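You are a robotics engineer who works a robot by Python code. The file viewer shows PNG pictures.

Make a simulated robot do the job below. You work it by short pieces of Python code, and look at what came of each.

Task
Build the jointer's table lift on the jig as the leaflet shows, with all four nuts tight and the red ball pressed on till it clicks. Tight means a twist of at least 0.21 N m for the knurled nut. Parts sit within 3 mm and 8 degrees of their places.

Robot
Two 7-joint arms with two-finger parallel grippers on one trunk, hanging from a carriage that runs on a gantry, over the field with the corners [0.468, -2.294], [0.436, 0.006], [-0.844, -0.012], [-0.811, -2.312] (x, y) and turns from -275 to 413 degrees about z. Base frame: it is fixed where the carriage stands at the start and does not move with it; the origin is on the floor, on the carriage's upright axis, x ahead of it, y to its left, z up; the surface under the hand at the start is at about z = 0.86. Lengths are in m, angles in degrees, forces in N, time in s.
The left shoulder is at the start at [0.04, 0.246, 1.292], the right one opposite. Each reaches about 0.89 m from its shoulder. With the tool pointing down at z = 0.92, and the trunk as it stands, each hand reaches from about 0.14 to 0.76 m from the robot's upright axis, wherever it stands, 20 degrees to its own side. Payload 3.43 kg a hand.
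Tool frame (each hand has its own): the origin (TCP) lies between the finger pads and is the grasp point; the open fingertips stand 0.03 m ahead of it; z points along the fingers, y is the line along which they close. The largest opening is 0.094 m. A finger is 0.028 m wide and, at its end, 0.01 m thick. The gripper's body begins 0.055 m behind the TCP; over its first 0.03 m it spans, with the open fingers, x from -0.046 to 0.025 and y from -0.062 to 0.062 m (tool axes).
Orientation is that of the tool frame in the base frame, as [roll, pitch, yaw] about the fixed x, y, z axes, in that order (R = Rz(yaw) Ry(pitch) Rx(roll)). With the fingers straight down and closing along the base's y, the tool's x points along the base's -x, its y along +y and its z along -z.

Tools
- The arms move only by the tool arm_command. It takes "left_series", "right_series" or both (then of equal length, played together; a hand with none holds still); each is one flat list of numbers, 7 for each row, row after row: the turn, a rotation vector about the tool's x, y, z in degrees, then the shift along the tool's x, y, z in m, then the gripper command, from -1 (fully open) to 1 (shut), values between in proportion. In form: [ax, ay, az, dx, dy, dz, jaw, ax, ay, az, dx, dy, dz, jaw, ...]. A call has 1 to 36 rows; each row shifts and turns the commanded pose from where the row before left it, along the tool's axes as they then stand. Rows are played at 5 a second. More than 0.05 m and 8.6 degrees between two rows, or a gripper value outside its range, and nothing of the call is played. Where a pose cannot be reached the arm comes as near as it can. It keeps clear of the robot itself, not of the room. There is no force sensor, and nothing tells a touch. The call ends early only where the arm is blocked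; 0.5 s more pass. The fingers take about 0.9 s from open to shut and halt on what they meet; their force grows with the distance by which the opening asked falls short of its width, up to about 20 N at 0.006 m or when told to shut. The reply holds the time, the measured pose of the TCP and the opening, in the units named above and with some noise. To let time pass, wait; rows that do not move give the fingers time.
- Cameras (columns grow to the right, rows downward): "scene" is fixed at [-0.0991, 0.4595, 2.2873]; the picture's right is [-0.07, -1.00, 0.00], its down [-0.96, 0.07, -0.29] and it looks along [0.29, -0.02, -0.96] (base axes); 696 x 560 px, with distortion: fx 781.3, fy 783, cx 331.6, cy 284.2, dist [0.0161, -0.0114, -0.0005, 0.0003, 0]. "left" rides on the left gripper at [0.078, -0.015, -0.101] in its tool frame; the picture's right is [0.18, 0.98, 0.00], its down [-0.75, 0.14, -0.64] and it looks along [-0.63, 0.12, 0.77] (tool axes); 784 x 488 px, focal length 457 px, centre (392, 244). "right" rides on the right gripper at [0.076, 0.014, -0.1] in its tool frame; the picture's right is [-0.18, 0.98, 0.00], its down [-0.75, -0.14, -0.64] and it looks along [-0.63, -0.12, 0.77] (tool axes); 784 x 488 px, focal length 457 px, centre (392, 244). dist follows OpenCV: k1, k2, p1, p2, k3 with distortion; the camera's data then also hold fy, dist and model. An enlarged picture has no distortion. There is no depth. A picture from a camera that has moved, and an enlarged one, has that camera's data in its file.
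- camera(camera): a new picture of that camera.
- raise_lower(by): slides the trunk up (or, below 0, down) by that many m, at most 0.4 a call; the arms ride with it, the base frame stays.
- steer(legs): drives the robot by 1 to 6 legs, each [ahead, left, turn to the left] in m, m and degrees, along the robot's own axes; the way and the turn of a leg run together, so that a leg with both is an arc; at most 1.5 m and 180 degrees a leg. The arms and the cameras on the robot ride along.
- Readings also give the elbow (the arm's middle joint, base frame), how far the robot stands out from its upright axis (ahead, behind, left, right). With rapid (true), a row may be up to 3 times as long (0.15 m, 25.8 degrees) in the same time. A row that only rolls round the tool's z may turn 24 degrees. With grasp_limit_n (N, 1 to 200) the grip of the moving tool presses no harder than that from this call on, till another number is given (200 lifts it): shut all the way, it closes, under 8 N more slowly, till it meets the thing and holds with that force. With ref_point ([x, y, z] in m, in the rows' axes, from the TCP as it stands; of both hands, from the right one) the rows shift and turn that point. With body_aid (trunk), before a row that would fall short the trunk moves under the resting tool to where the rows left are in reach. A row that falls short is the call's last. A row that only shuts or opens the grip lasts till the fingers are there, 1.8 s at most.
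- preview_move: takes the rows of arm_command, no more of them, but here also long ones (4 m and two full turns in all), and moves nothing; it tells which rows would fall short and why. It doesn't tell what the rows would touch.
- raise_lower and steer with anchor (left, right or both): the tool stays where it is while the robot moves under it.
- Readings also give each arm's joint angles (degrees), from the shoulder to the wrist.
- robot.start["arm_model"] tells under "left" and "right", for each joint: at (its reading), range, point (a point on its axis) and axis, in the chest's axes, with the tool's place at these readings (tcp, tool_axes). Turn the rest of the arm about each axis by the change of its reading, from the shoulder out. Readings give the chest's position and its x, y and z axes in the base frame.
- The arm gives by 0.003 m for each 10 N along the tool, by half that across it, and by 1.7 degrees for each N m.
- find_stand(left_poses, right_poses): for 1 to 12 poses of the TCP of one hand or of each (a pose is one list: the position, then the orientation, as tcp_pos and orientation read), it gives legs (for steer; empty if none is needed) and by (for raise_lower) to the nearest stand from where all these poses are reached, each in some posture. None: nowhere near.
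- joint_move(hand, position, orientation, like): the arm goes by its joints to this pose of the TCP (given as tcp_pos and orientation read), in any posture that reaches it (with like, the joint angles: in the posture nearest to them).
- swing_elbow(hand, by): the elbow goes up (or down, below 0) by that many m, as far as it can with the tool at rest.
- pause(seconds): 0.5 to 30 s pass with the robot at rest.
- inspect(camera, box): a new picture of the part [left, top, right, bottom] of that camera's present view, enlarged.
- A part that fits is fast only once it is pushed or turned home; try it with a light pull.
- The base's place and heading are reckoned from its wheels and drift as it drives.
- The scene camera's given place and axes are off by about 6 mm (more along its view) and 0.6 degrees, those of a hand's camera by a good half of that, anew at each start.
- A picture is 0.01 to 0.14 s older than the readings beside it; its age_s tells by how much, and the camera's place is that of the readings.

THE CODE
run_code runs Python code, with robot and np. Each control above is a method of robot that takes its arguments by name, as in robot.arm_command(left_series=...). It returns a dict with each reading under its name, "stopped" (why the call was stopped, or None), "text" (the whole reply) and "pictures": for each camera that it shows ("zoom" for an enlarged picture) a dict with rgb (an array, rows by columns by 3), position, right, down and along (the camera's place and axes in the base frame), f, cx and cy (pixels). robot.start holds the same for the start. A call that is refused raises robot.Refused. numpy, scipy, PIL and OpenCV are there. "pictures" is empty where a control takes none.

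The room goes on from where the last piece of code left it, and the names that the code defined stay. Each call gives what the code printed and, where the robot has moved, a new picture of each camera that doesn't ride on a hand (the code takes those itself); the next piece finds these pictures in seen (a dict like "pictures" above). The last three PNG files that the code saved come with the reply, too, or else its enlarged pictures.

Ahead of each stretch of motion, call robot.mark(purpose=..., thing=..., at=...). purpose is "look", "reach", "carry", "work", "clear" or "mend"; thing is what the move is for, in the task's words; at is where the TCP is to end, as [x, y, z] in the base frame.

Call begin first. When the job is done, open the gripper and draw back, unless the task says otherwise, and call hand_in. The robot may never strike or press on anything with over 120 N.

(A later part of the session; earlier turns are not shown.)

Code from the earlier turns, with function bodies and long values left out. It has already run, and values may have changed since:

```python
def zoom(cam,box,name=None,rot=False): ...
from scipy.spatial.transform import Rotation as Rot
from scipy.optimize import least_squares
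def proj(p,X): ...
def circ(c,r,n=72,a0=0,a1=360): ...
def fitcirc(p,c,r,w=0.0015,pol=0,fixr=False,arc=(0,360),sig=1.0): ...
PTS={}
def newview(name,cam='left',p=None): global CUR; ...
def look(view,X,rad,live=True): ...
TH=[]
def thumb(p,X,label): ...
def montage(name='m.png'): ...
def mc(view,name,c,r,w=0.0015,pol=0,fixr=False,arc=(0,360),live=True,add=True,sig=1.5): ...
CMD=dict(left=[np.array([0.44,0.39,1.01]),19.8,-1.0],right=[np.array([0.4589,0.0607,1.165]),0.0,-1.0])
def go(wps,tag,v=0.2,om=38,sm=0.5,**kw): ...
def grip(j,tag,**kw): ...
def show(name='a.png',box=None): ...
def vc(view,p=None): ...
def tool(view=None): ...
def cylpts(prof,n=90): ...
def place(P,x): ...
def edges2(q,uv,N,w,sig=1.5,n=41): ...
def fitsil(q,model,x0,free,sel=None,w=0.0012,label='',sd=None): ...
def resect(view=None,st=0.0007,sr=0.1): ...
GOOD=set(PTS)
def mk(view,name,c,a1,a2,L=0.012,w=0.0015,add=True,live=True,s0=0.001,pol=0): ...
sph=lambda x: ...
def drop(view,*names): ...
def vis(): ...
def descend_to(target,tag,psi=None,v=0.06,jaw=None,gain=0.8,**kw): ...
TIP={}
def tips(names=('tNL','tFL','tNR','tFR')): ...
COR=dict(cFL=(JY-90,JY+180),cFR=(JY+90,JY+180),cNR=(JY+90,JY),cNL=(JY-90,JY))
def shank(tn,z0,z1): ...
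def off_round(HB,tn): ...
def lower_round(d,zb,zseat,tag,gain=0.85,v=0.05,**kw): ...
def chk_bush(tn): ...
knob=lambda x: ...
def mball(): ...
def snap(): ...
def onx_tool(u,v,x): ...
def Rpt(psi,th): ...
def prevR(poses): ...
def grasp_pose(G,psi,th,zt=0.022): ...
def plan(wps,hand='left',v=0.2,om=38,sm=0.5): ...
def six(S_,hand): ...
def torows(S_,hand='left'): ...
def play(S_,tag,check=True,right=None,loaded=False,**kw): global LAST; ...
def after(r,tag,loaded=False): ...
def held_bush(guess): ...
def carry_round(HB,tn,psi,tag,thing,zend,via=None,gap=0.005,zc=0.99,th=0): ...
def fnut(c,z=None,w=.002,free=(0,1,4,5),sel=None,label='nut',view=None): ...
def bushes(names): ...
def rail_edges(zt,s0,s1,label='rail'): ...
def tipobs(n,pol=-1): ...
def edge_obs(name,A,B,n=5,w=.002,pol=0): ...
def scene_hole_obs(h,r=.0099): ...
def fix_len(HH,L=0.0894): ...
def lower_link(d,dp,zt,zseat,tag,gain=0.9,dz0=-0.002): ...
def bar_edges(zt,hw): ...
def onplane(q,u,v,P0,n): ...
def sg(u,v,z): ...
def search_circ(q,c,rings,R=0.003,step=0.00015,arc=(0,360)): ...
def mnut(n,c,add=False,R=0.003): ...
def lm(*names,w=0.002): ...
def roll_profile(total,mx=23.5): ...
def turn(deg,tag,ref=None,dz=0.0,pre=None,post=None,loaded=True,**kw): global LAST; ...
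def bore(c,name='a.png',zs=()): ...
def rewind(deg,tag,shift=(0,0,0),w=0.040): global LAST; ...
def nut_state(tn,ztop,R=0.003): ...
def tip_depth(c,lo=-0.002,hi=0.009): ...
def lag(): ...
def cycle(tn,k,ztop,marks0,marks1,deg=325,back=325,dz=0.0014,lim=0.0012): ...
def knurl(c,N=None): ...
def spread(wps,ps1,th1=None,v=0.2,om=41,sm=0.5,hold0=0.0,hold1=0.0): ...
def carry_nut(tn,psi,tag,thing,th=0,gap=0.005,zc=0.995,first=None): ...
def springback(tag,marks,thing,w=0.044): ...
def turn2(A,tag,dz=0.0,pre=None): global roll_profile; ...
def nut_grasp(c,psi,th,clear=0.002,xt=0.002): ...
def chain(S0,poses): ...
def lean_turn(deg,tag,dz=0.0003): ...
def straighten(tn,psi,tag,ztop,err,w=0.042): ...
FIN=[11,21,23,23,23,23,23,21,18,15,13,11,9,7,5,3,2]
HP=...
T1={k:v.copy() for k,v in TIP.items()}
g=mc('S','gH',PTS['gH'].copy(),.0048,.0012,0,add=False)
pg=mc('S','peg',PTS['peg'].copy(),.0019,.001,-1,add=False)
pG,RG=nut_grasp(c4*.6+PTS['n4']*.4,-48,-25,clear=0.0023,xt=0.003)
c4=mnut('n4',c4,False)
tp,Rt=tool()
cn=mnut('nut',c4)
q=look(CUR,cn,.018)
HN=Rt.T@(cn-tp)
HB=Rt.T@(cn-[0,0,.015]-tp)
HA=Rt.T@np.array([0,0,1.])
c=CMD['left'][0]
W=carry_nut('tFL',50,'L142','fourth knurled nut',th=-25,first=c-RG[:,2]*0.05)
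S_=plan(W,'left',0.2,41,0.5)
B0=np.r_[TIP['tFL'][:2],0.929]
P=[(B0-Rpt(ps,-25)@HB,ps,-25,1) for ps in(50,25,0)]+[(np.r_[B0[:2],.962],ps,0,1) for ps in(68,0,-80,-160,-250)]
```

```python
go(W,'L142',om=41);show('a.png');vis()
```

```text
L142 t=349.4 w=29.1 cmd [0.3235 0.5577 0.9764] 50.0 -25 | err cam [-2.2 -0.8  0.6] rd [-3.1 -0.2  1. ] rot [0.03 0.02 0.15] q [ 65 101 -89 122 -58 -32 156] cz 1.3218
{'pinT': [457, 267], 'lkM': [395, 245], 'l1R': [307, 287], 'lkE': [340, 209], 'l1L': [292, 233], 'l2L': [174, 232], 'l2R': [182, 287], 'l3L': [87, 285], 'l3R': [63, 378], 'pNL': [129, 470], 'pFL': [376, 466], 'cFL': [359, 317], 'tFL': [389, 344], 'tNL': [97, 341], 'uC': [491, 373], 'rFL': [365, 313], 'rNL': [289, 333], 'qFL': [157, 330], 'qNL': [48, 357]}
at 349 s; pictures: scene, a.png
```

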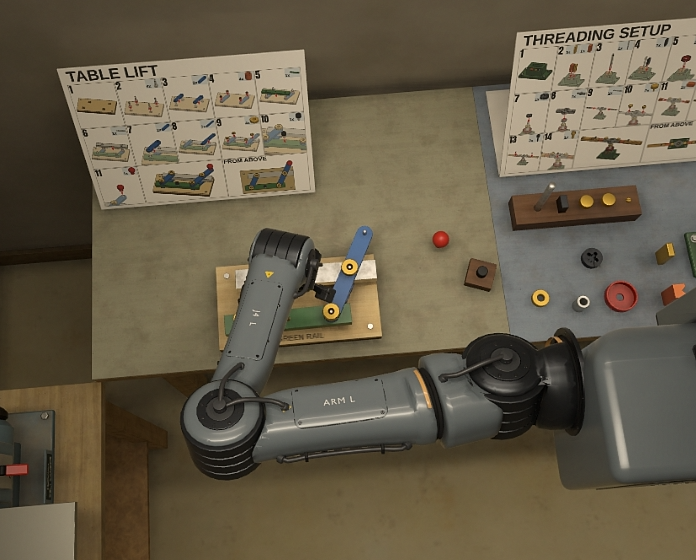

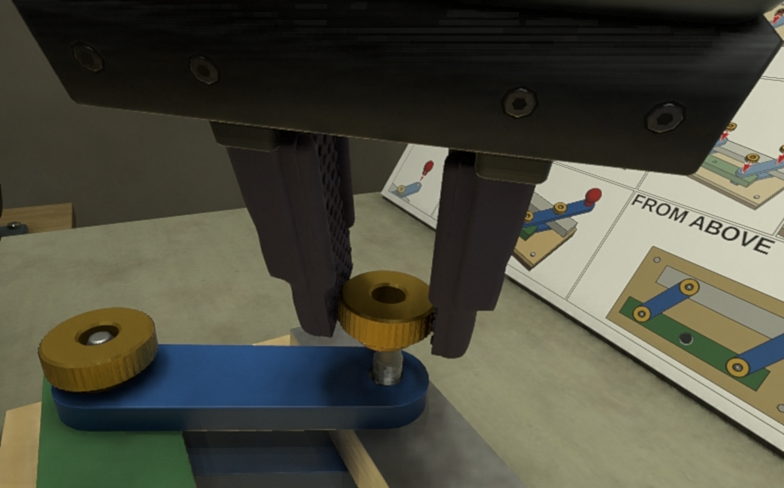

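```python
TH.clear()
PTS['nNL']=np.r_[TIP['tNL'][:2],0.9391];GOOD.add('nNL')
print({k:PTS[k] for k in('cNL','rNL','uA','uB','uC','uD') if k in PTS}, np.round([784,488]-proj(vc(CUR),PTS['cNL'])))
lm('nNL','tNL');d,zb=off_round(HB,'tFL');print(zb)
tp,Rt=tool();cn=mnut('nut',tp+Rt@HN);q=look(CUR,cn,.018);print(fitcirc(q,cn,.00622,.0003,0,False,sig=1.5));print(np.round(Rt.T@(cn-tp)*1e3,2),'axis',Rt@HA)
q=look(CUR,np.r_[TIP['tFL'][:2],.928],.012)
x=fitsil(q,lambda x:place(cylpts([(x[4],0),(x[4],.012)]),x),np.r_[TIP['tFL'][:2],.9244,0,.004],[0,1,4],sel=lambda Y,x:(Y[:,2]>.926)&(Y[:,2]<.931),label='shank',w=.002)
montage();show('a.png',[310,250,470,410]);show('b.png',[0,280,320,488])
```

```text
{'cNL': array([0.2077, 0.6526, 0.88  ]), 'rNL': array([0.3121, 0.6138, 0.9139]), 'uA': array([0.3851, 0.2895, 0.8684]), 'uB': array([0.336 , 0.2213, 0.8684]), 'uC': array([0.4165, 0.5943, 0.8684]), 'uD': array([0.6669, 0.4071, 0.8684])} [  4. 414.]
L142 nNL [0.2488 0.6053 0.9391] res 0.034 n 62
L142 tNL [-0.05  1.83  0.  ] 38
resect L142 {'nNL': 5.9, 'tNL': 0.3} shift [-0.08 -0.48 -0.71] rot [ 0.04 -0.   -0.03] | tool-cmd [-2.2  -0.88 -0.16] dpsi 0.13 tilt [15.51 18.56]
offset [ 2.22  0.89 -4.84]
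0.9424402713225739
L142 nut [0.327  0.5632 0.9574] res 0.030 n 56
(array([0.327 , 0.5632, 0.9574]), np.float64(0.0061512878332043615), 1.8974923632807117e-05, 71)
[ 0.17 -0.31 20.72] axis [-0.002  -0.0022  1.    ]
shank [0.3296 0.5639 0.9244 0.     0.0049] res 0.016 n 28
at 349 s; pictures: m.png, a.png, b.png
```

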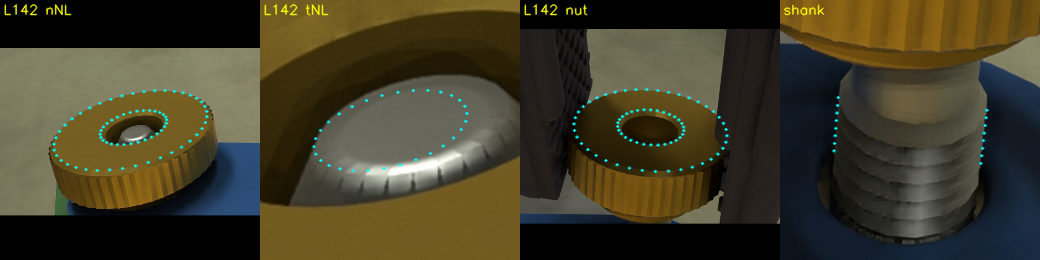

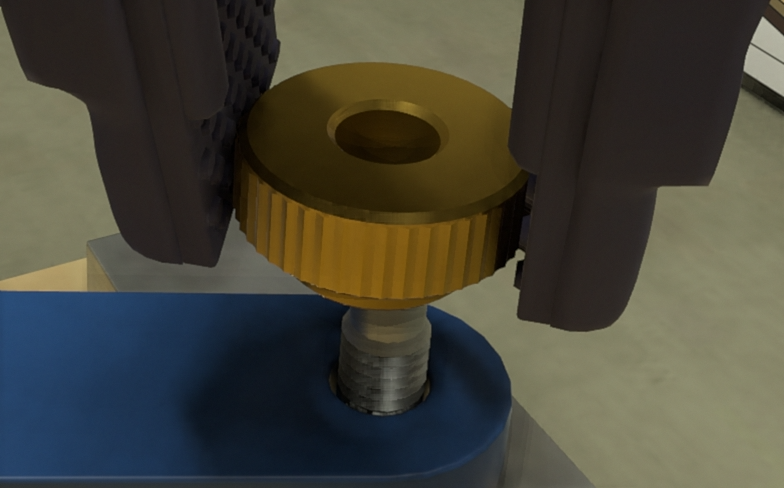

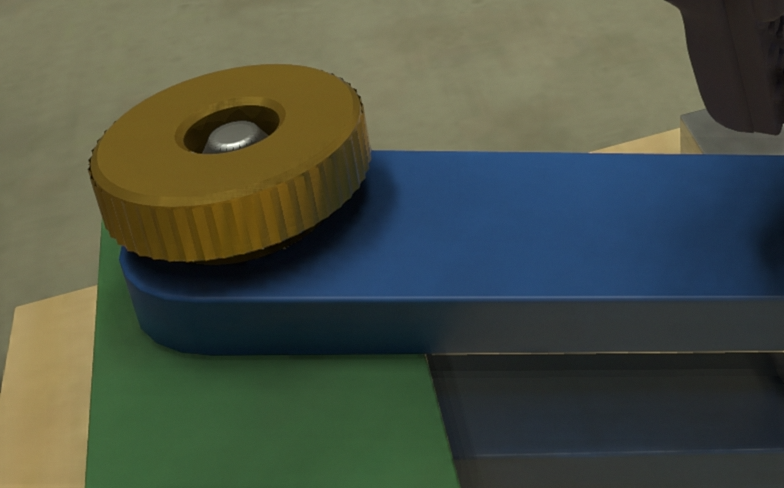

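```python
TH.clear();drop(CUR,'nNL')
mk(CUR,'cNL',PTS['cNL'],*COR['cNL'],w=.002,L=.008);mk(CUR,'rNL',PTS['rNL'],*COR['rNL'],w=.002,L=.006);resect();d,zb=off_round(HB,'tFL')
tp,Rt=tool();cn=tp+Rt@HN;q=look(CUR,cn,.018)
# top face: outer edge of the flat (r 14.3) on the far and near side, and the countersink
for r0,arc in((.0143,(0,360)),(.00622,(0,360)),(.0055,(0,360))):
    c0=cn-[0,0,.0007*(r0==.0055)]
    x=fitcirc(q,c0,r0,.0004,0,False,arc,1.5);print(r0,x,np.round((x[0]-c0)*1e3,2));thumb(q,circ(x[0],x[1],50)[0],'r')
# the link's rounded end and its hole
print(mc(CUR,'hole',np.r_[TIP['tFL'][:2],.9244],.0055,.001,0,False,(150,310),add=False))
montage()
```

```text
Traceback (most recent call last):
  File "code168", line 2, in <module>
    mk(CUR,'cNL',PTS['cNL'],*COR['cNL'],w=.002,L=.008);mk(CUR,'rNL',PTS['rNL'],*COR['rNL'],w=.002,L=.006);resect();d,zb=off_round(HB,'tFL')
    ~~^^^^^^^^^^^^^^^^^^^^^^^^^^^^^^^^^^^^^^^^^^^^^^^^
  File "code37", line 11, in mk
    thumb(q,np.vstack([c+np.linspace(0,L,10)[:,None]*d for d in dirs]),view+' '+name);print(view,name,np.round(c,4),'res',np.round(np.array(rs)*1e3,3))
    ~~~~~^^^^^^^^^^^^^^^^^^^^^^^^^^^^^^^^^^^^^^^^^^^^^^^^^^^^^^^^^^^^^^^^^^^^^^^^^^^^
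  File "code16", line 34, in thumb
    for u,v in (uv-c)*s*sg+130: cv2.circle(im,(int(u*16),int(v*16)),14,(0,255,255),-1,cv2.LINE_AA,4)
                                               ~~~^^^^^^
ValueError: cannot convert float NaN to integer
at 349 s; pictures: 1199_zoom.png
```

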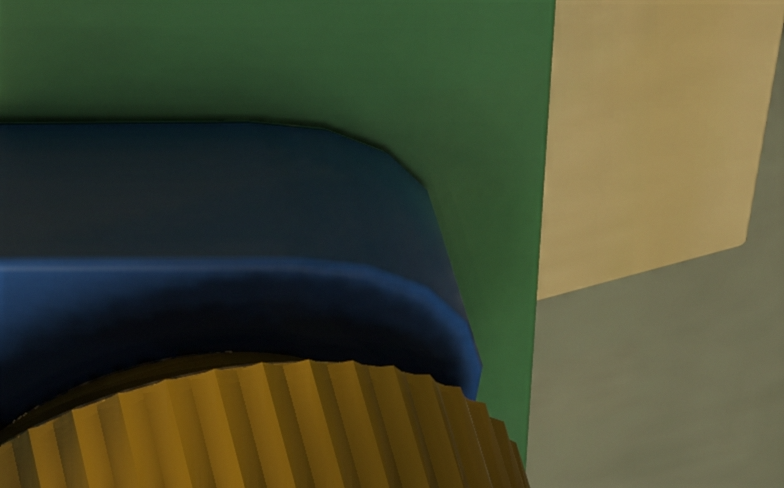

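```python
TH.clear()
try: mk(CUR,'cNL',PTS['cNL'],*COR['cNL'],w=.001,L=.004)
except Exception as e_: print('cNL',e_)
print(np.round([784,488]-proj(vc(CUR),PTS['cNL']),1))
mk(CUR,'rNL',PTS['rNL'],*COR['rNL'],w=.0015,L=.006,add=False);resect();d,zb=off_round(HB,'tFL')
tp,Rt=tool();cn=tp+Rt@HN;q=look(CUR,cn,.018)
for r0,arc in((.0143,(0,360)),(.00622,(0,360)),(.0055,(0,360))):
    c0=cn-[0,0,.0007*(r0==.0055)]
    x=fitcirc(q,c0,r0,.0004,0,False,arc,1.5);print(r0,x,np.round((x[0]-c0)*1e3,2));thumb(q,circ(x[0],x[1],50)[0],'r')
print(mc(CUR,'hole',np.r_[TIP['tFL'][:2],.9244],.0055,.001,0,False,(120,340),add=False))
montage()
```

```text
L142 cNL [0.2085 0.6524 0.88  ] res [0.021 0.049]
[  4.3 411.3]
L142 rNL [0.3114 0.6144 0.9139] res [0.235 0.014]
resect L142 {'tNL': 0.4, 'cNL': 3.0} shift [ 0.55 -1.27 -0.26] rot [0.1  0.17 0.05] | tool-cmd [-1.91 -1.54  0.15] dpsi 0.18 tilt [15.32 18.61]
offset [ 2.05  1.52 -5.13]
0.0143 (array([0.3272, 0.5625, 0.9577]), np.float64(0.01408548582770056), 2.9727407405343194e-05, 72) [-0.01 -0.14  0.  ]
0.00622 (array([0.3272, 0.5625, 0.9577]), np.float64(0.006148607877881611), 2.2506265634447426e-05, 78) [ 0.   -0.13  0.  ]
0.0055 (array([0.3271, 0.5624, 0.957 ]), np.float64(0.005319652066175697), 2.479442542070026e-05, 71) [-0.1  -0.28  0.  ]
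L142 hole [0.3292 0.5635 0.9244] d 11.03 res 0.079 n 74
[0.3292 0.5635 0.9244]
at 349 s; pictures: m.png
```

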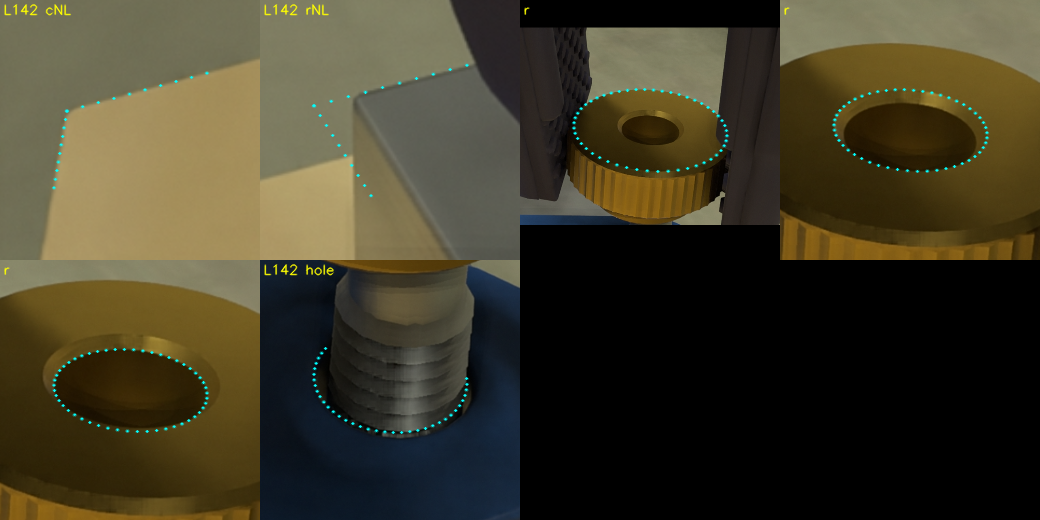

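```python
def fit_tilt(view,c,circles,w=0.0004,show_=True,q=None):
    q=q or look(view,c,.018);x=np.r_[c,0,0];a=np.linspace(0,2*np.pi,180,endpoint=False);U=np.c_[np.cos(a),np.sin(a),0*a]
    def mod(x):
        R=Rot.from_rotvec(np.r_[x[3:],0],degrees=True).as_matrix();return np.vstack([x[:3]+(U*r+[0,0,dz])@R.T for r,dz in circles]),np.vstack([U@R.T]*len(circles))
    mm=q['f']/((c-q['position'])@q['along'])
    for ww in(w,w*.6,w*.4):
        X,N=mod(x);u=proj(q,X);T=np.vstack([np.roll(b,-1,0)-np.roll(b,1,0) for b in np.split(u,len(circles))]);n=np.c_[T[:,1],-T[:,0]];n/=np.linalg.norm(n,axis=1)[:,None]
        s,g=edges2(q,u,n,ww*mm);ok=g>0.2*np.percentile(g,75);O=u+s[:,None]*n
        so=least_squares(lambda v:(((proj(q,mod(v)[0])-O)*n).sum(1)/mm)[ok],x,loss='cauchy',f_scale=2e-5,x_scale=[1e-3]*3+[1,1]);x=so.x
    if show_:thumb(q,mod(x)[0][::4],'tilt')
    print('centre shift',np.round((x[:3]-c)*1e3,2),'tilt',np.round(x[3:],2),'res %.3f'%(1e3*np.median(abs(so.fun))),ok.sum());return x
TH.clear()
x=fit_tilt(CUR,cn,[(.00622,0)]);x=fit_tilt(CUR,cn,[(.00622,0),(.0142,0)]);x=fit_tilt(CUR,cn,[(.00622,0),(.0143,0)])
montage()
```

```text
centre shift [ 0.63  0.89 -0.72] tilt [-0.41  0.24] res 0.022 154
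centre shift [ 0.36  0.48 -0.45] tilt [-0.34  0.24] res 0.028 300
centre shift [ 0.69  0.97 -0.82] tilt [-0.36  0.32] res 0.029 302
at 349 s; pictures: m.png
```

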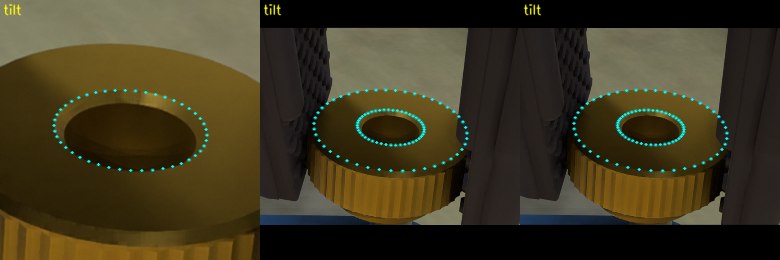

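```python
dH=Rt.T@np.array([.00035,.0005,-.0004]);HN=HN+dH;HB=HB+dH
lower_round(np.array([.00175,.0007,0]),0.9422,0.9287,'L143',gain=0.95,v=0.025)
TH.clear();lm('tNL');tp,Rt=tool();cn=nut_state('tFL',0.945);print(cn-TIP['tFL'],'HN now',np.round(Rt.T@(cn-tp)*1e3,2),np.round(HN*1e3,2));fit_tilt(CUR,cn,[(.00622,0),(.0142,0)]);montage();show('a.png',[310,240,470,400])
```

```text
L143 t=350.4 w=29.1 cmd [0.3251 0.5583 0.9629] 50.0 -25 | err cam [-1.3 -0.3  2.3] rd [-0.9 -0.   2. ] rot [ 0.1  -0.11  0.19] q [ 64 100 -90 121 -55 -32 156] cz 1.3219
bottom at [0.3301 0.5653 0.9309]
L143 tNL [0.21 1.92 0.  ] 28
resect L143 {'tNL': 0.0} shift [-0.32 -0.44 -0.7 ] rot [ 0.04  0.01 -0.03] | tool-cmd [-1.49 -0.62  1.36] dpsi 0.24 tilt [15.59 18.65]
L143 nut [0.3297 0.5647 0.945 ] res 0.042 n 60
nut top by the bolt axis 0.9454, sideways 0.14 mm; at 0.9450 in tool [-0.21 -0.13 21.42]
[0.0005 0.0005 0.0074] HN now [-0.21 -0.13 21.42] [-0.27 -0.11 21.36]
centre shift [ 0.16  0.24 -0.21] tilt [-0.51  0.12] res 0.025 298
at 350 s; pictures: scene, m.png, a.png
```

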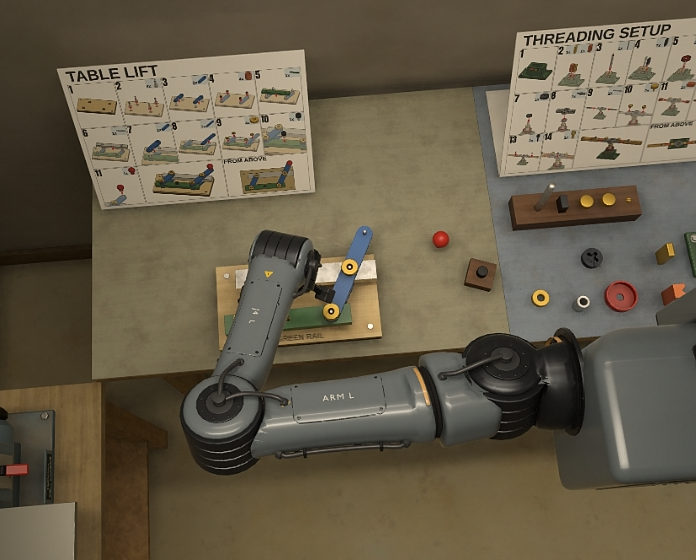

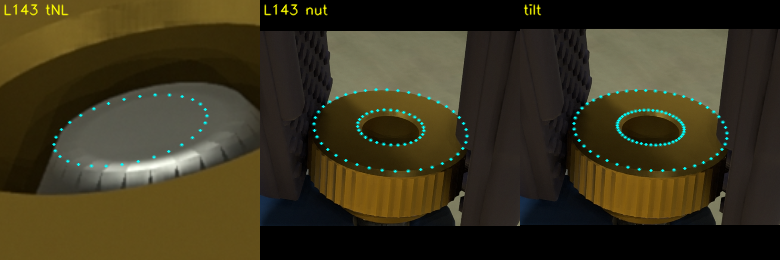

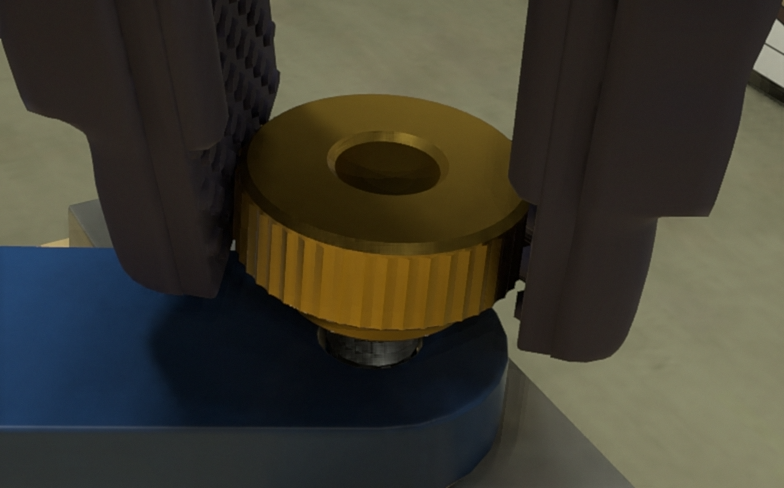

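```python
robot.mark(purpose='work',thing='fourth knurled nut',at=[float(TIP['tFL'][0]),float(TIP['tFL'][1]),0.9565])
lean_turn(50,'L144');TH.clear();tp,Rt=tool();cn=nut_state('tFL',0.9448);x=fit_tilt(CUR,cn,[(.00622,0),(.0142,0)])
assert np.hypot(*x[3:])<3 and abs(x[2]-.945)<.002
straighten('tFL',64,'L145',0.9449,np.array([-0.0018,-0.0014,0.0003]));show('a.png');vis()
```

```text
L144 t=352.3 w=29.1 cmd [0.3219 0.5655 0.9626] -0.0 -25 | err cam [-1.3 -1.3  2.6] rd [-1.2 -0.7  3.3] rot [-0.15 -0.41  0.22] q [ 62 109 -95 116 -32  -6  92] cz 1.3238
L144 nut [0.3323 0.5646 0.9448] res 0.035 n 48
nut top by the bolt axis 0.9467, sideways 0.05 mm; at 0.9448 in tool [-1.68  0.06 23.77]
centre shift [-0.79 -0.06  0.57] tilt [-0.02  0.01] res 0.023 236
L145 t=355.5 w=42.2 cmd [0.331  0.5656 0.9619] 64.0 0 | err cam [-3.3 -1.5  0.5] rd [-2.8 -0.4  0.7] rot [ 0.11 -0.17  0.24] q [ 64  92 -82 102 -72  -3 163] cz 1.3239
{'pinT': [544, 150], 'lkM': [483, 107], 'l1R': [373, 158], 'lkE': [431, 50], 'l1L': [372, 83], 'l2L': [253, 76], 'l2R': [253, 146], 'l3L': [171, 137], 'l3R': [148, 236], 'pNL': [185, 342], 'pFL': [389, 378], 'cFL': [414, 208], 'tFL': [390, 301], 'tNL': [126, 259], 'cNL': [98, 273], 'uC': [542, 289], 'rFL': [401, 227], 'rNL': [318, 243], 'qFL': [200, 225], 'qNL': [109, 245], 'nNL': [124, 256]}
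at 355 s; pictures: scene, a.png
```

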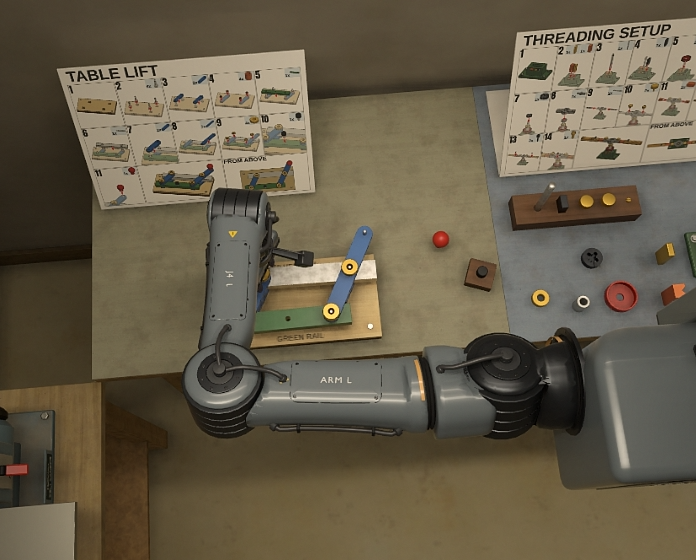

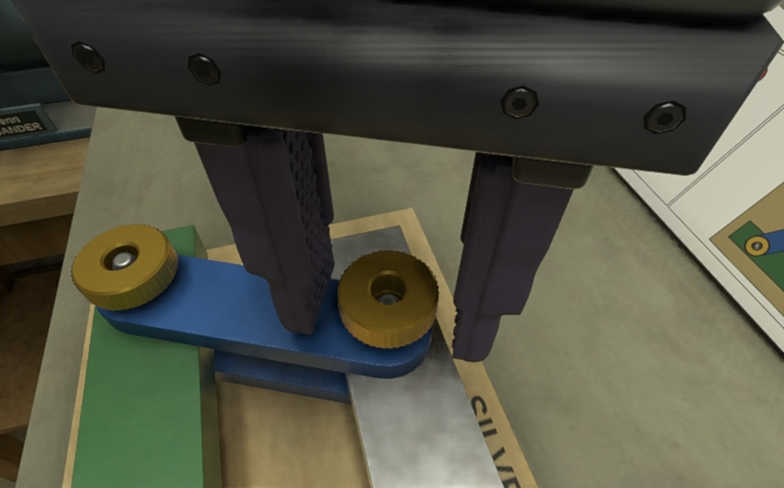

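```python
TH.clear();m0=('cFL','tNL');lm(*m0);cn=nut_state('tFL',0.9449);z=tip_depth(cn);tp,Rt=tool();e=cn-tp;print(e*1e3,(cn-TIP['tFL'])*1e3)
t=robot.preview_move(left_series=[0,0,80,0,0,0,1]*4)['text'];print(t)
assert 'every row' in t and np.linalg.norm(e[:2])<0.002 and 6.8<z*1e3<7.6
turn(320,'L146',dz=0.0016,pre=[(np.r_[e[:2]*.4,0],1)]);show('a.png');vis();montage()
```

```text
L145 cFL [0.3668 0.6551 0.88  ] res [0.015 0.015]
L145 tNL [-1.53  0.81  0.  ] 43
resect L145 {'cFL': 0.9, 'tNL': 0.2} shift [ 0.87  0.23 -1.07] rot [-0.08 -0.03 -0.12] | tool-cmd [-1.47 -0.42 -0.49] dpsi 0.27 tilt [0.26 0.13]
L145 nut [0.3294 0.5642 0.9449] res 0.032 n 60
nut top by the bolt axis 0.9449, sideways 0.22 mm; at 0.9449 in tool [ 1.07 -0.29 16.51]
tip depth 7.15 mm
[ -0.1267  -1.0508 -16.5095] [ 0.2051 -0.072   7.3   ]
every row is in reach
L146 t=359.5 w=29.1 cmd [0.331  0.5652 0.9603] -256.0 0 | err cam [-2.8 -2.1  0.8] rd [-1.6 -1.2 -0.5] rot [ 0.22  0.19 -0.01] q [  50   92  -68  102  -71   -3 -156] cz 1.324
{'pinT': [738, 270], 'lkM': [704, 193], 'l1R': [540, 186], 'lkE': [691, 111], 'l1L': [596, 118], 'l2L': [490, 68], 'l2R': [443, 127], 'l3L': [389, 92], 'l3R': [317, 158], 'pNL': [276, 245], 'pFL': [390, 374], 'cFL': [535, 248], 'tFL': [390, 295], 'tNL': [249, 153], 'cNL': [265, 165], 'uC': [612, 407], 'rFL': [483, 250], 'rNL': [402, 223], 'qFL': [332, 162], 'qNL': [268, 144], 'gH': [127, 346], 'nNL': [249, 150]}
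at 359 s; pictures: scene, a.png, m.png
```

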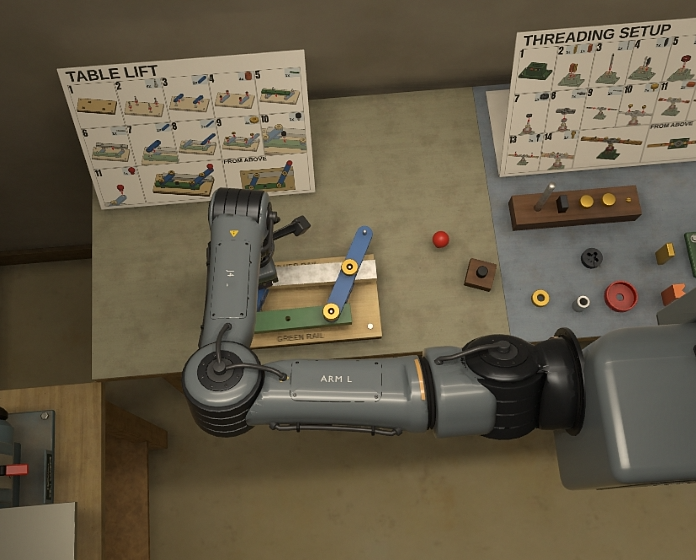

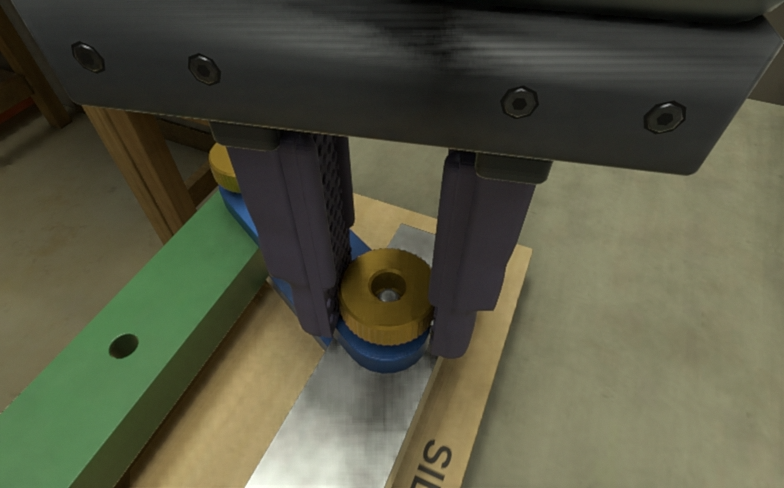

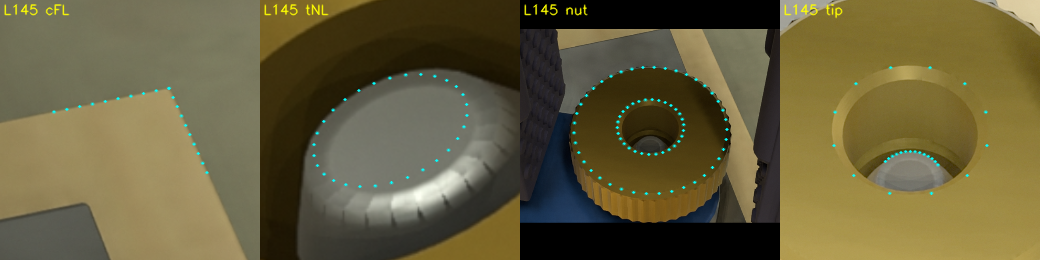

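```python
TH.clear();m1=('cFL','gH')
lm(*m1);cn=nut_state('tFL',0.9434);z=tip_depth(cn);lag();montage()
assert 5.5<z*1e3<6.3
z=cycle('tFL',147,0.9376+z,m0,m1,320,320,dz=0.0013,lim=0.0018)
assert 4.1<z*1e3<5.0
z=cycle('tFL',149,0.9376+z,m0,m1,320,320,dz=0.0013,lim=0.0018);montage()
```

```text
L146 cFL [0.3668 0.6541 0.88  ] res [0.01  0.012]
L146 gH [0.2482 0.522  0.9139] d 9.62 res 0.036 n 90
resect L146 {'cFL': 0.3, 'gH': 0.4} shift [ 0.6   0.49 -0.15] rot [-0.04 -0.05 -0.08] | tool-cmd [-1.53 -1.08  0.07] dpsi 0.02 tilt [-0.13  0.29]
L146 nut [0.3295 0.5644 0.9434] res 0.022 n 57
nut top by the bolt axis 0.9434, sideways 0.36 mm; at 0.9434 in tool [-0.13 -0.18 16.97]
tip depth 5.85 mm
yaw lag cam/reading/resected [-0.01  0.    0.02]
L147 t=363.5 w=39.8 cmd [0.331  0.5652 0.9603] 64.0 0 | err cam [-2.8 -1.  -0.4] rd [-2.5  1.5 -1.2] rot [0.09 0.25 0.34] q [ 43  92 -62 101 -71  -2 164] cz 1.324
L147 cFL [0.3673 0.6554 0.88  ] res [0.014 0.011]
L147 tNL [-0.3   1.02  0.  ] 40
resect L147 {'cFL': 0.7, 'tNL': 0.2} shift [ 0.1  -0.77 -0.18] rot [-0.05 -0.03 -0.11] | tool-cmd [-1.92 -0.5  -0.75] dpsi 0.34 tilt [-0.1   0.09]
L147 nut [0.3294 0.5643 0.9435] res 0.027 n 66
nut top by the bolt axis 0.9437, sideways 0.16 mm; at 0.9435 in tool [ 0.19 -0.52 16.1 ]
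tip depth 5.85 mm
L148 t=367.6 w=28.8 cmd [0.331  0.5652 0.959 ] -256.0 0 | err cam [-2.1 -1.5  0.4] rd [-2.9  1.  -1. ] rot [0.09 0.16 0.12] q [  32   92  -52  101  -70   -2 -156] cz 1.324
L148 cFL [0.3667 0.6554 0.88  ] res [0.015 0.013]
L148 gH [0.2481 0.5231 0.9139] d 9.60 res 0.039 n 90
resect L148 {'cFL': 0.2, 'gH': 0.3} shift [ 0.68 -0.49 -0.11] rot [ 0.02 -0.03 -0.06] | tool-cmd [-1.7  -0.75 -0.45] dpsi 0.15 tilt [-0.1  0.1]
L148 nut [0.3294 0.5644 0.9422] res 0.017 n 49
nut top by the bolt axis 0.9422, sideways 0.27 mm; at 0.9422 in tool [ 0.13 -0.17 16.4 ]
tip depth 4.50 mm
yaw lag cam/reading/resected [0.04 0.2  0.15]
L149 t=371.6 w=40.1 cmd [0.331  0.5652 0.959 ] 64.0 0 | err cam [-3.2  0.2  0.3] rd [-2.8  1.4 -0.5] rot [0.07 0.29 0.25] q [ 30  92 -50 101 -70  -2 164] cz 1.324
L149 cFL [0.3672 0.6554 0.88  ] res [0.013 0.011]
L149 tNL [-0.31  0.95  0.  ] 46
resect L149 {'cFL': 0.7, 'tNL': 0.2} shift [ 0.14 -0.78 -0.11] rot [-0.05 -0.03 -0.1 ] | tool-cmd [-2.13 -0.06 -0.12] dpsi 0.25 tilt [-0.13  0.08]
L149 nut [0.3294 0.5645 0.9421] res 0.032 n 60
nut top by the bolt axis 0.9425, sideways 0.11 mm; at 0.9421 in tool [ 0.38 -0.85 16.78]
tip depth 4.50 mm
L150 t=375.6 w=28.6 cmd [0.331  0.5652 0.9577] -256.0 0 | err cam [-1.8 -2.9  0.9] rd [-2.9  0.9  0.1] rot [0.25 0.07 0.03] q [  22   93  -42  102  -70   -2 -156] cz 1.3239
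L150 cFL [0.367  0.6543 0.88  ] res [0.014 0.011]
L150 gH [0.2485 0.5224 0.9139] d 9.58 res 0.036 n 90
resect L150 {'cFL': 0.4, 'gH': 0.4} shift [0.52 0.07 0.12] rot [-0.03 -0.03 -0.09] | tool-cmd [-1.78 -0.87  0.68] dpsi 0.08 tilt [-0.01  0.32]
L150 nut [0.3294 0.5643 0.9408] res 0.024 n 51
nut top by the bolt axis 0.9408, sideways 0.21 mm; at 0.9408 in tool [ 0.14 -0.19 17.58]
tip depth 3.20 mm
yaw lag cam/reading/resected [ 0.05 -0.    0.08]
at 376 s; pictures: scene, m.png
```

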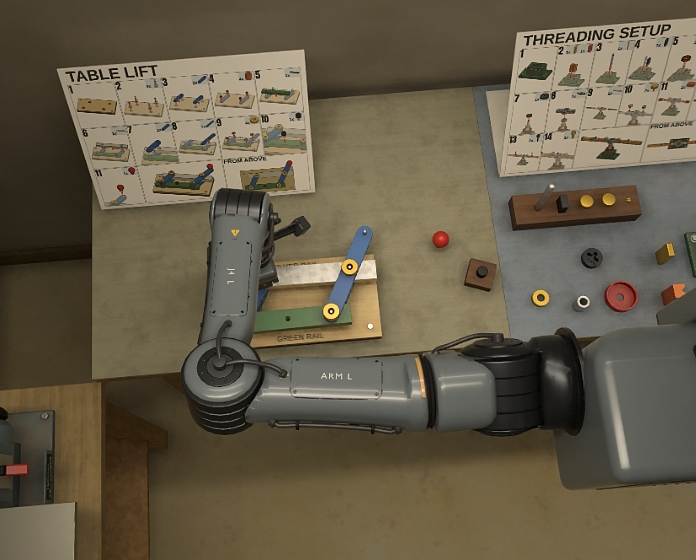

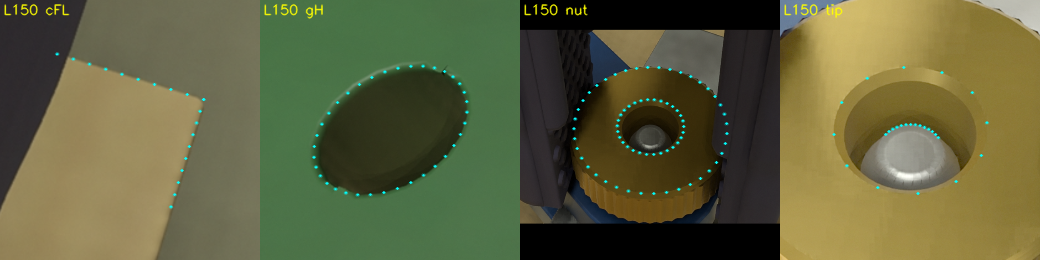

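```python
z=cycle('tFL',151,0.9376+z,m0,m1,320,320,dz=0.0013,lim=0.0018)
assert 1.6<z*1e3<2.2
rewind(320,'L153');TH.clear();lm(*m0);cn=nut_state('tFL',0.9376+z);tip_depth(cn);tp,Rt=tool();e=cn-tp;print('e',e*1e3);montage()
```

```text
L151 t=379.6 w=39.4 cmd [0.331  0.5652 0.9577] 64.0 0 | err cam [-2.7 -1.5  0.8] rd [-2.9 -0.9  0.1] rot [0.01 0.18 0.33] q [ 23  92 -44 102 -70  -2 164] cz 1.324
L151 cFL [0.3672 0.6551 0.88  ] res [0.011 0.015]
L151 tNL [-0.19  0.54  0.  ] 41
resect L151 {'cFL': 0.5, 'tNL': 0.1} shift [ 0.11 -0.53  0.01] rot [-0.04 -0.02 -0.07] | tool-cmd [-2.05 -1.43  0.45] dpsi 0.30 tilt [-0.07  0.03]
L151 nut [0.3293 0.5643 0.9408] res 0.036 n 62
nut top by the bolt axis 0.9409, sideways 0.03 mm; at 0.9408 in tool [-0.64 -0.11 17.35]
tip depth 3.20 mm
L152 t=384.1 w=29.3 cmd [0.331  0.5652 0.9564] -256.0 0 | err cam [-2.3 -1.9  1.5] rd [-2.5 -0.3  0. ] rot [-0.13  0.16  0.24] q [  15   93  -36  102  -69   -2 -156] cz 1.324
L152 cFL [0.3667 0.6553 0.88  ] res [0.011 0.014]
L152 gH [0.248  0.5229 0.9139] d 9.60 res 0.046 n 90
resect L152 {'cFL': 0.2, 'gH': 0.3} shift [ 0.72 -0.3  -0.14] rot [ 0.02 -0.04 -0.05] | tool-cmd [-1.56 -1.4   0.55] dpsi 0.25 tilt [-0.09 -0.12]
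L152 nut [0.3294 0.5646 0.9395] res 0.022 n 46
nut top by the bolt axis 0.9398, sideways 0.28 mm; at 0.9395 in tool [-0.77 -0.18 17.45]
tip depth 1.90 mm
yaw lag cam/reading/resected [0.28 0.2  0.25]
L153 t=388.2 w=40.2 cmd [0.331  0.5652 0.9564] 64.0 0 | err cam [-2.4 -1.1  0.2] rd [-1.9  0.3  1.3] rot [0.26 0.12 0.3 ] q [ 19  92 -40 102 -69  -2 164] cz 1.324
L153 cFL [0.3679 0.6556 0.88  ] res [0.01  0.016]
L153 tNL [-0.1   1.31  0.  ] 39
resect L153 {'cFL': 0.8, 'tNL': 0.2} shift [-0.19 -0.63 -0.58] rot [-0.05  0.01 -0.14] | tool-cmd [-1.87 -0.87  0.09] dpsi 0.35 tilt [-0.01  0.24]
L153 nut [0.3293 0.5643 0.9395] res 0.037 n 66
nut top by the bolt axis 0.9397, sideways 0.12 mm; at 0.9395 in tool [-0.04 -0.28 16.99]
tip depth 1.80 mm
e [  0.269   -0.0183 -16.9947]
at 388 s; pictures: scene, m.png
```

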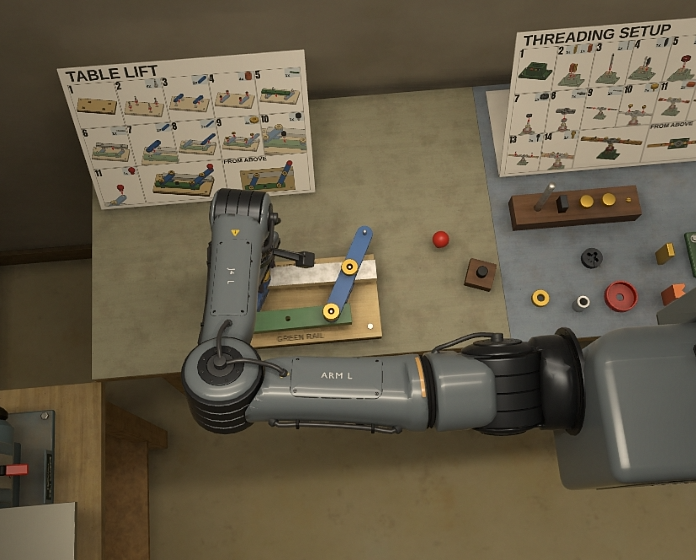

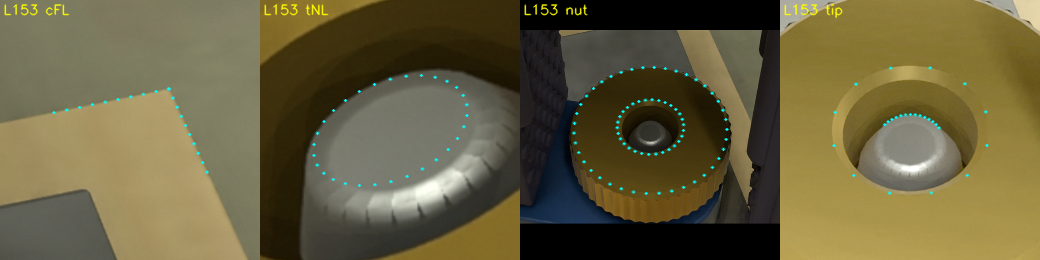

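```python
turn2(FIN,'L154',dz=0.0005,pre=[(np.zeros(3),1)]);TH.clear();vis();lag();show('a.png')
```

```text
L154 t=392.5 w=29.3 cmd [0.331  0.5652 0.9559] -187.0 0 | err cam [-0.6 -1.4  1.7] rd [-2.6 -0.2  1.2] rot [-0.22 -0.24  0.66] q [ 12  94 -34 102 -67  -1 -86] cz 1.3239
{'l3R': [615, 215], 'pNL': [477, 226], 'pNR': [169, 213], 'pFL': [389, 370], 'tFL': [388, 290], 'tNL': [497, 133], 'cNR': [43, 157], 'cNL': [561, 177], 'tNR': [119, 120], 'rFL': [541, 390], 'rNL': [528, 295], 'qNR': [83, 138], 'qFR': [43, 188], 'qFL': [569, 206], 'qNL': [553, 153], 'gH': [311, 169], 'nNL': [498, 130]}
yaw lag cam/reading/resected [0.62 0.7  0.66]
at 393 s; pictures: scene, a.png
```

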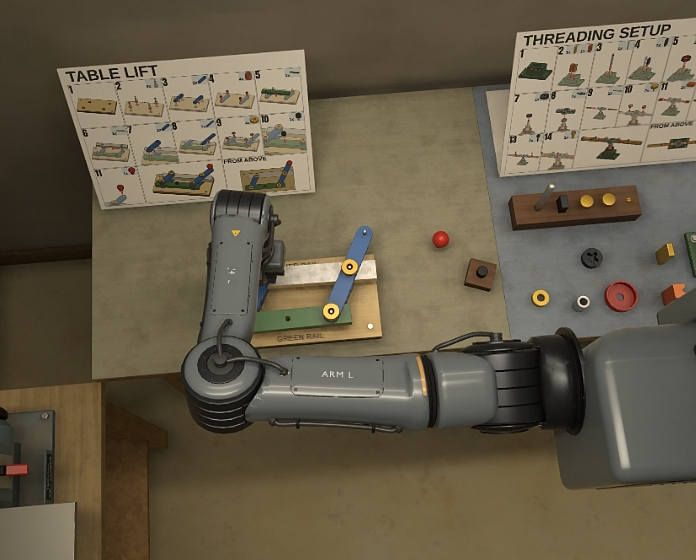

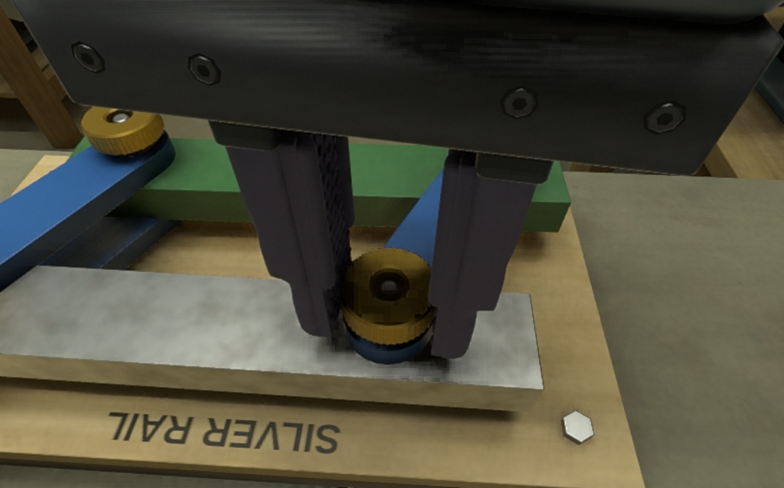

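```python
TH.clear();lm('cNR','rFL','rNL');cn=nut_state('tFL',0.9389);tip_depth(cn);knurl(cn,46);lag()
springback('L155',('cNR','rFL'),'fourth knurled nut');cn=nut_state('tFL',0.9389);tip_depth(cn);knurl(cn,46);montage()
zoom('scene',[420,220,520,300],'z.png');zoom('scene',[250,105,320,165],'z2.png')
```

```text
Traceback (most recent call last):
  File "code177", line 1, in <module>
    TH.clear();lm('cNR','rFL','rNL');cn=nut_state('tFL',0.9389);tip_depth(cn);knurl(cn,46);lag()
               ~~^^^^^^^^^^^^^^^^^^^
  File "code108", line 4, in lm
    if n in COR:mk(CUR,n,PTS[n],*COR[n],w=w,L=.01)
                ~~^^^^^^^^^^^^^^^^^^^^^^^^^^^^^^^^
  File "code37", line 11, in mk
    thumb(q,np.vstack([c+np.linspace(0,L,10)[:,None]*d for d in dirs]),view+' '+name);print(view,name,np.round(c,4),'res',np.round(np.array(rs)*1e3,3))
    ~~~~~^^^^^^^^^^^^^^^^^^^^^^^^^^^^^^^^^^^^^^^^^^^^^^^^^^^^^^^^^^^^^^^^^^^^^^^^^^^^
  File "code16", line 34, in thumb
    for u,v in (uv-c)*s*sg+130: cv2.circle(im,(int(u*16),int(v*16)),14,(0,255,255),-1,cv2.LINE_AA,4)
                                               ~~~^^^^^^
ValueError: cannot convert float NaN to integer
at 393 s; pictures: 1283_zoom.png
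```

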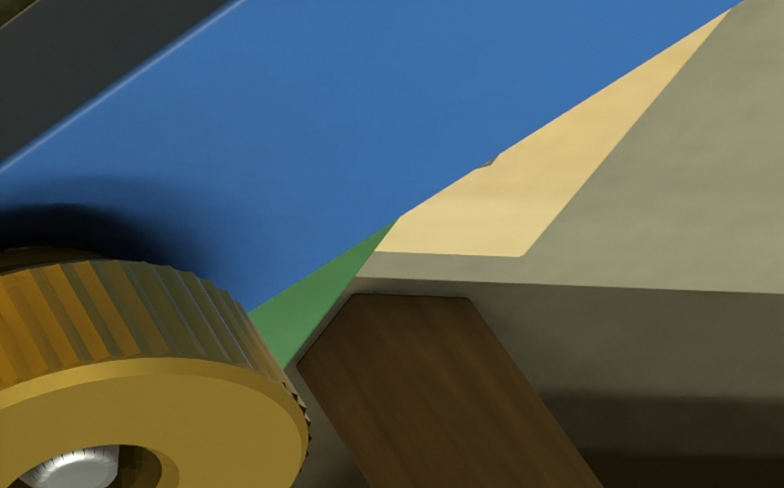

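```python
TH.clear();lm('rFL','rNL');cn=nut_state('tFL',0.9389);tip_depth(cn);knurl(cn,46);lag()
springback('L155',('rFL',),'fourth knurled nut');cn=nut_state('tFL',0.9389);tip_depth(cn);knurl(cn,46);montage()
zoom('scene',[420,220,520,300],'z.png');zoom('scene',[250,105,320,165],'z2.png')
```

```text
L154 rFL [0.3472 0.6146 0.9139] res [0.031 0.028]
L154 rNL [0.3114 0.6148 0.9139] res [0.038 0.03 ]
resect L154 {'rFL': 1.0, 'rNL': 1.2} shift [ 0.21 -0.49 -0.39] rot [ 0.04  0.06 -0.02] | tool-cmd [-1.31 -1.42  1.03] dpsi 0.72 tilt [ 0.28 -0.25]
L154 nut [0.3287 0.564  0.9389] res 0.033 n 71
nut top by the bolt axis 0.9396, sideways 0.23 mm; at 0.9389 in tool [-1.01 -0.14 18.02]
tip depth 1.30 mm
teeth 46 phase 7.25 deg amp 0.127 mm
yaw lag cam/reading/resected [0.62 0.7  0.71]
L155 t=393.3 w=44.2 cmd [0.331  0.5652 0.9559] -187.0 0 | err cam [-0.3 -1.   2. ] rd [-3.1  0.2  1.9] rot [-0.17  0.21  0.09] q [ 13  93 -34 102 -69  -1 -87] cz 1.324
L155 rFL [0.3477 0.6135 0.9139] res [0.029 0.024]
resect L155 {'rFL': 0.1} shift [-0.06  0.3   0.12] rot [-0.   -0.02 -0.01] | tool-cmd [-1.41  0.01  1.68] dpsi 0.07 tilt [-0.17 -0.12]
spring-back cam/reading/resected [0.54 0.6  0.65] -> N m [0.32 0.35 0.38]
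L155 nut [0.3288 0.5641 0.9389] res 0.040 n 62
nut top by the bolt axis 0.9394, sideways 0.08 mm; at 0.9389 in tool [-0.51  1.13 18.68]
tip depth 1.30 mm
teeth 46 phase 6.49 deg amp 0.130 mm
at 393 s; pictures: scene, m.png, z.png, z2.png
```

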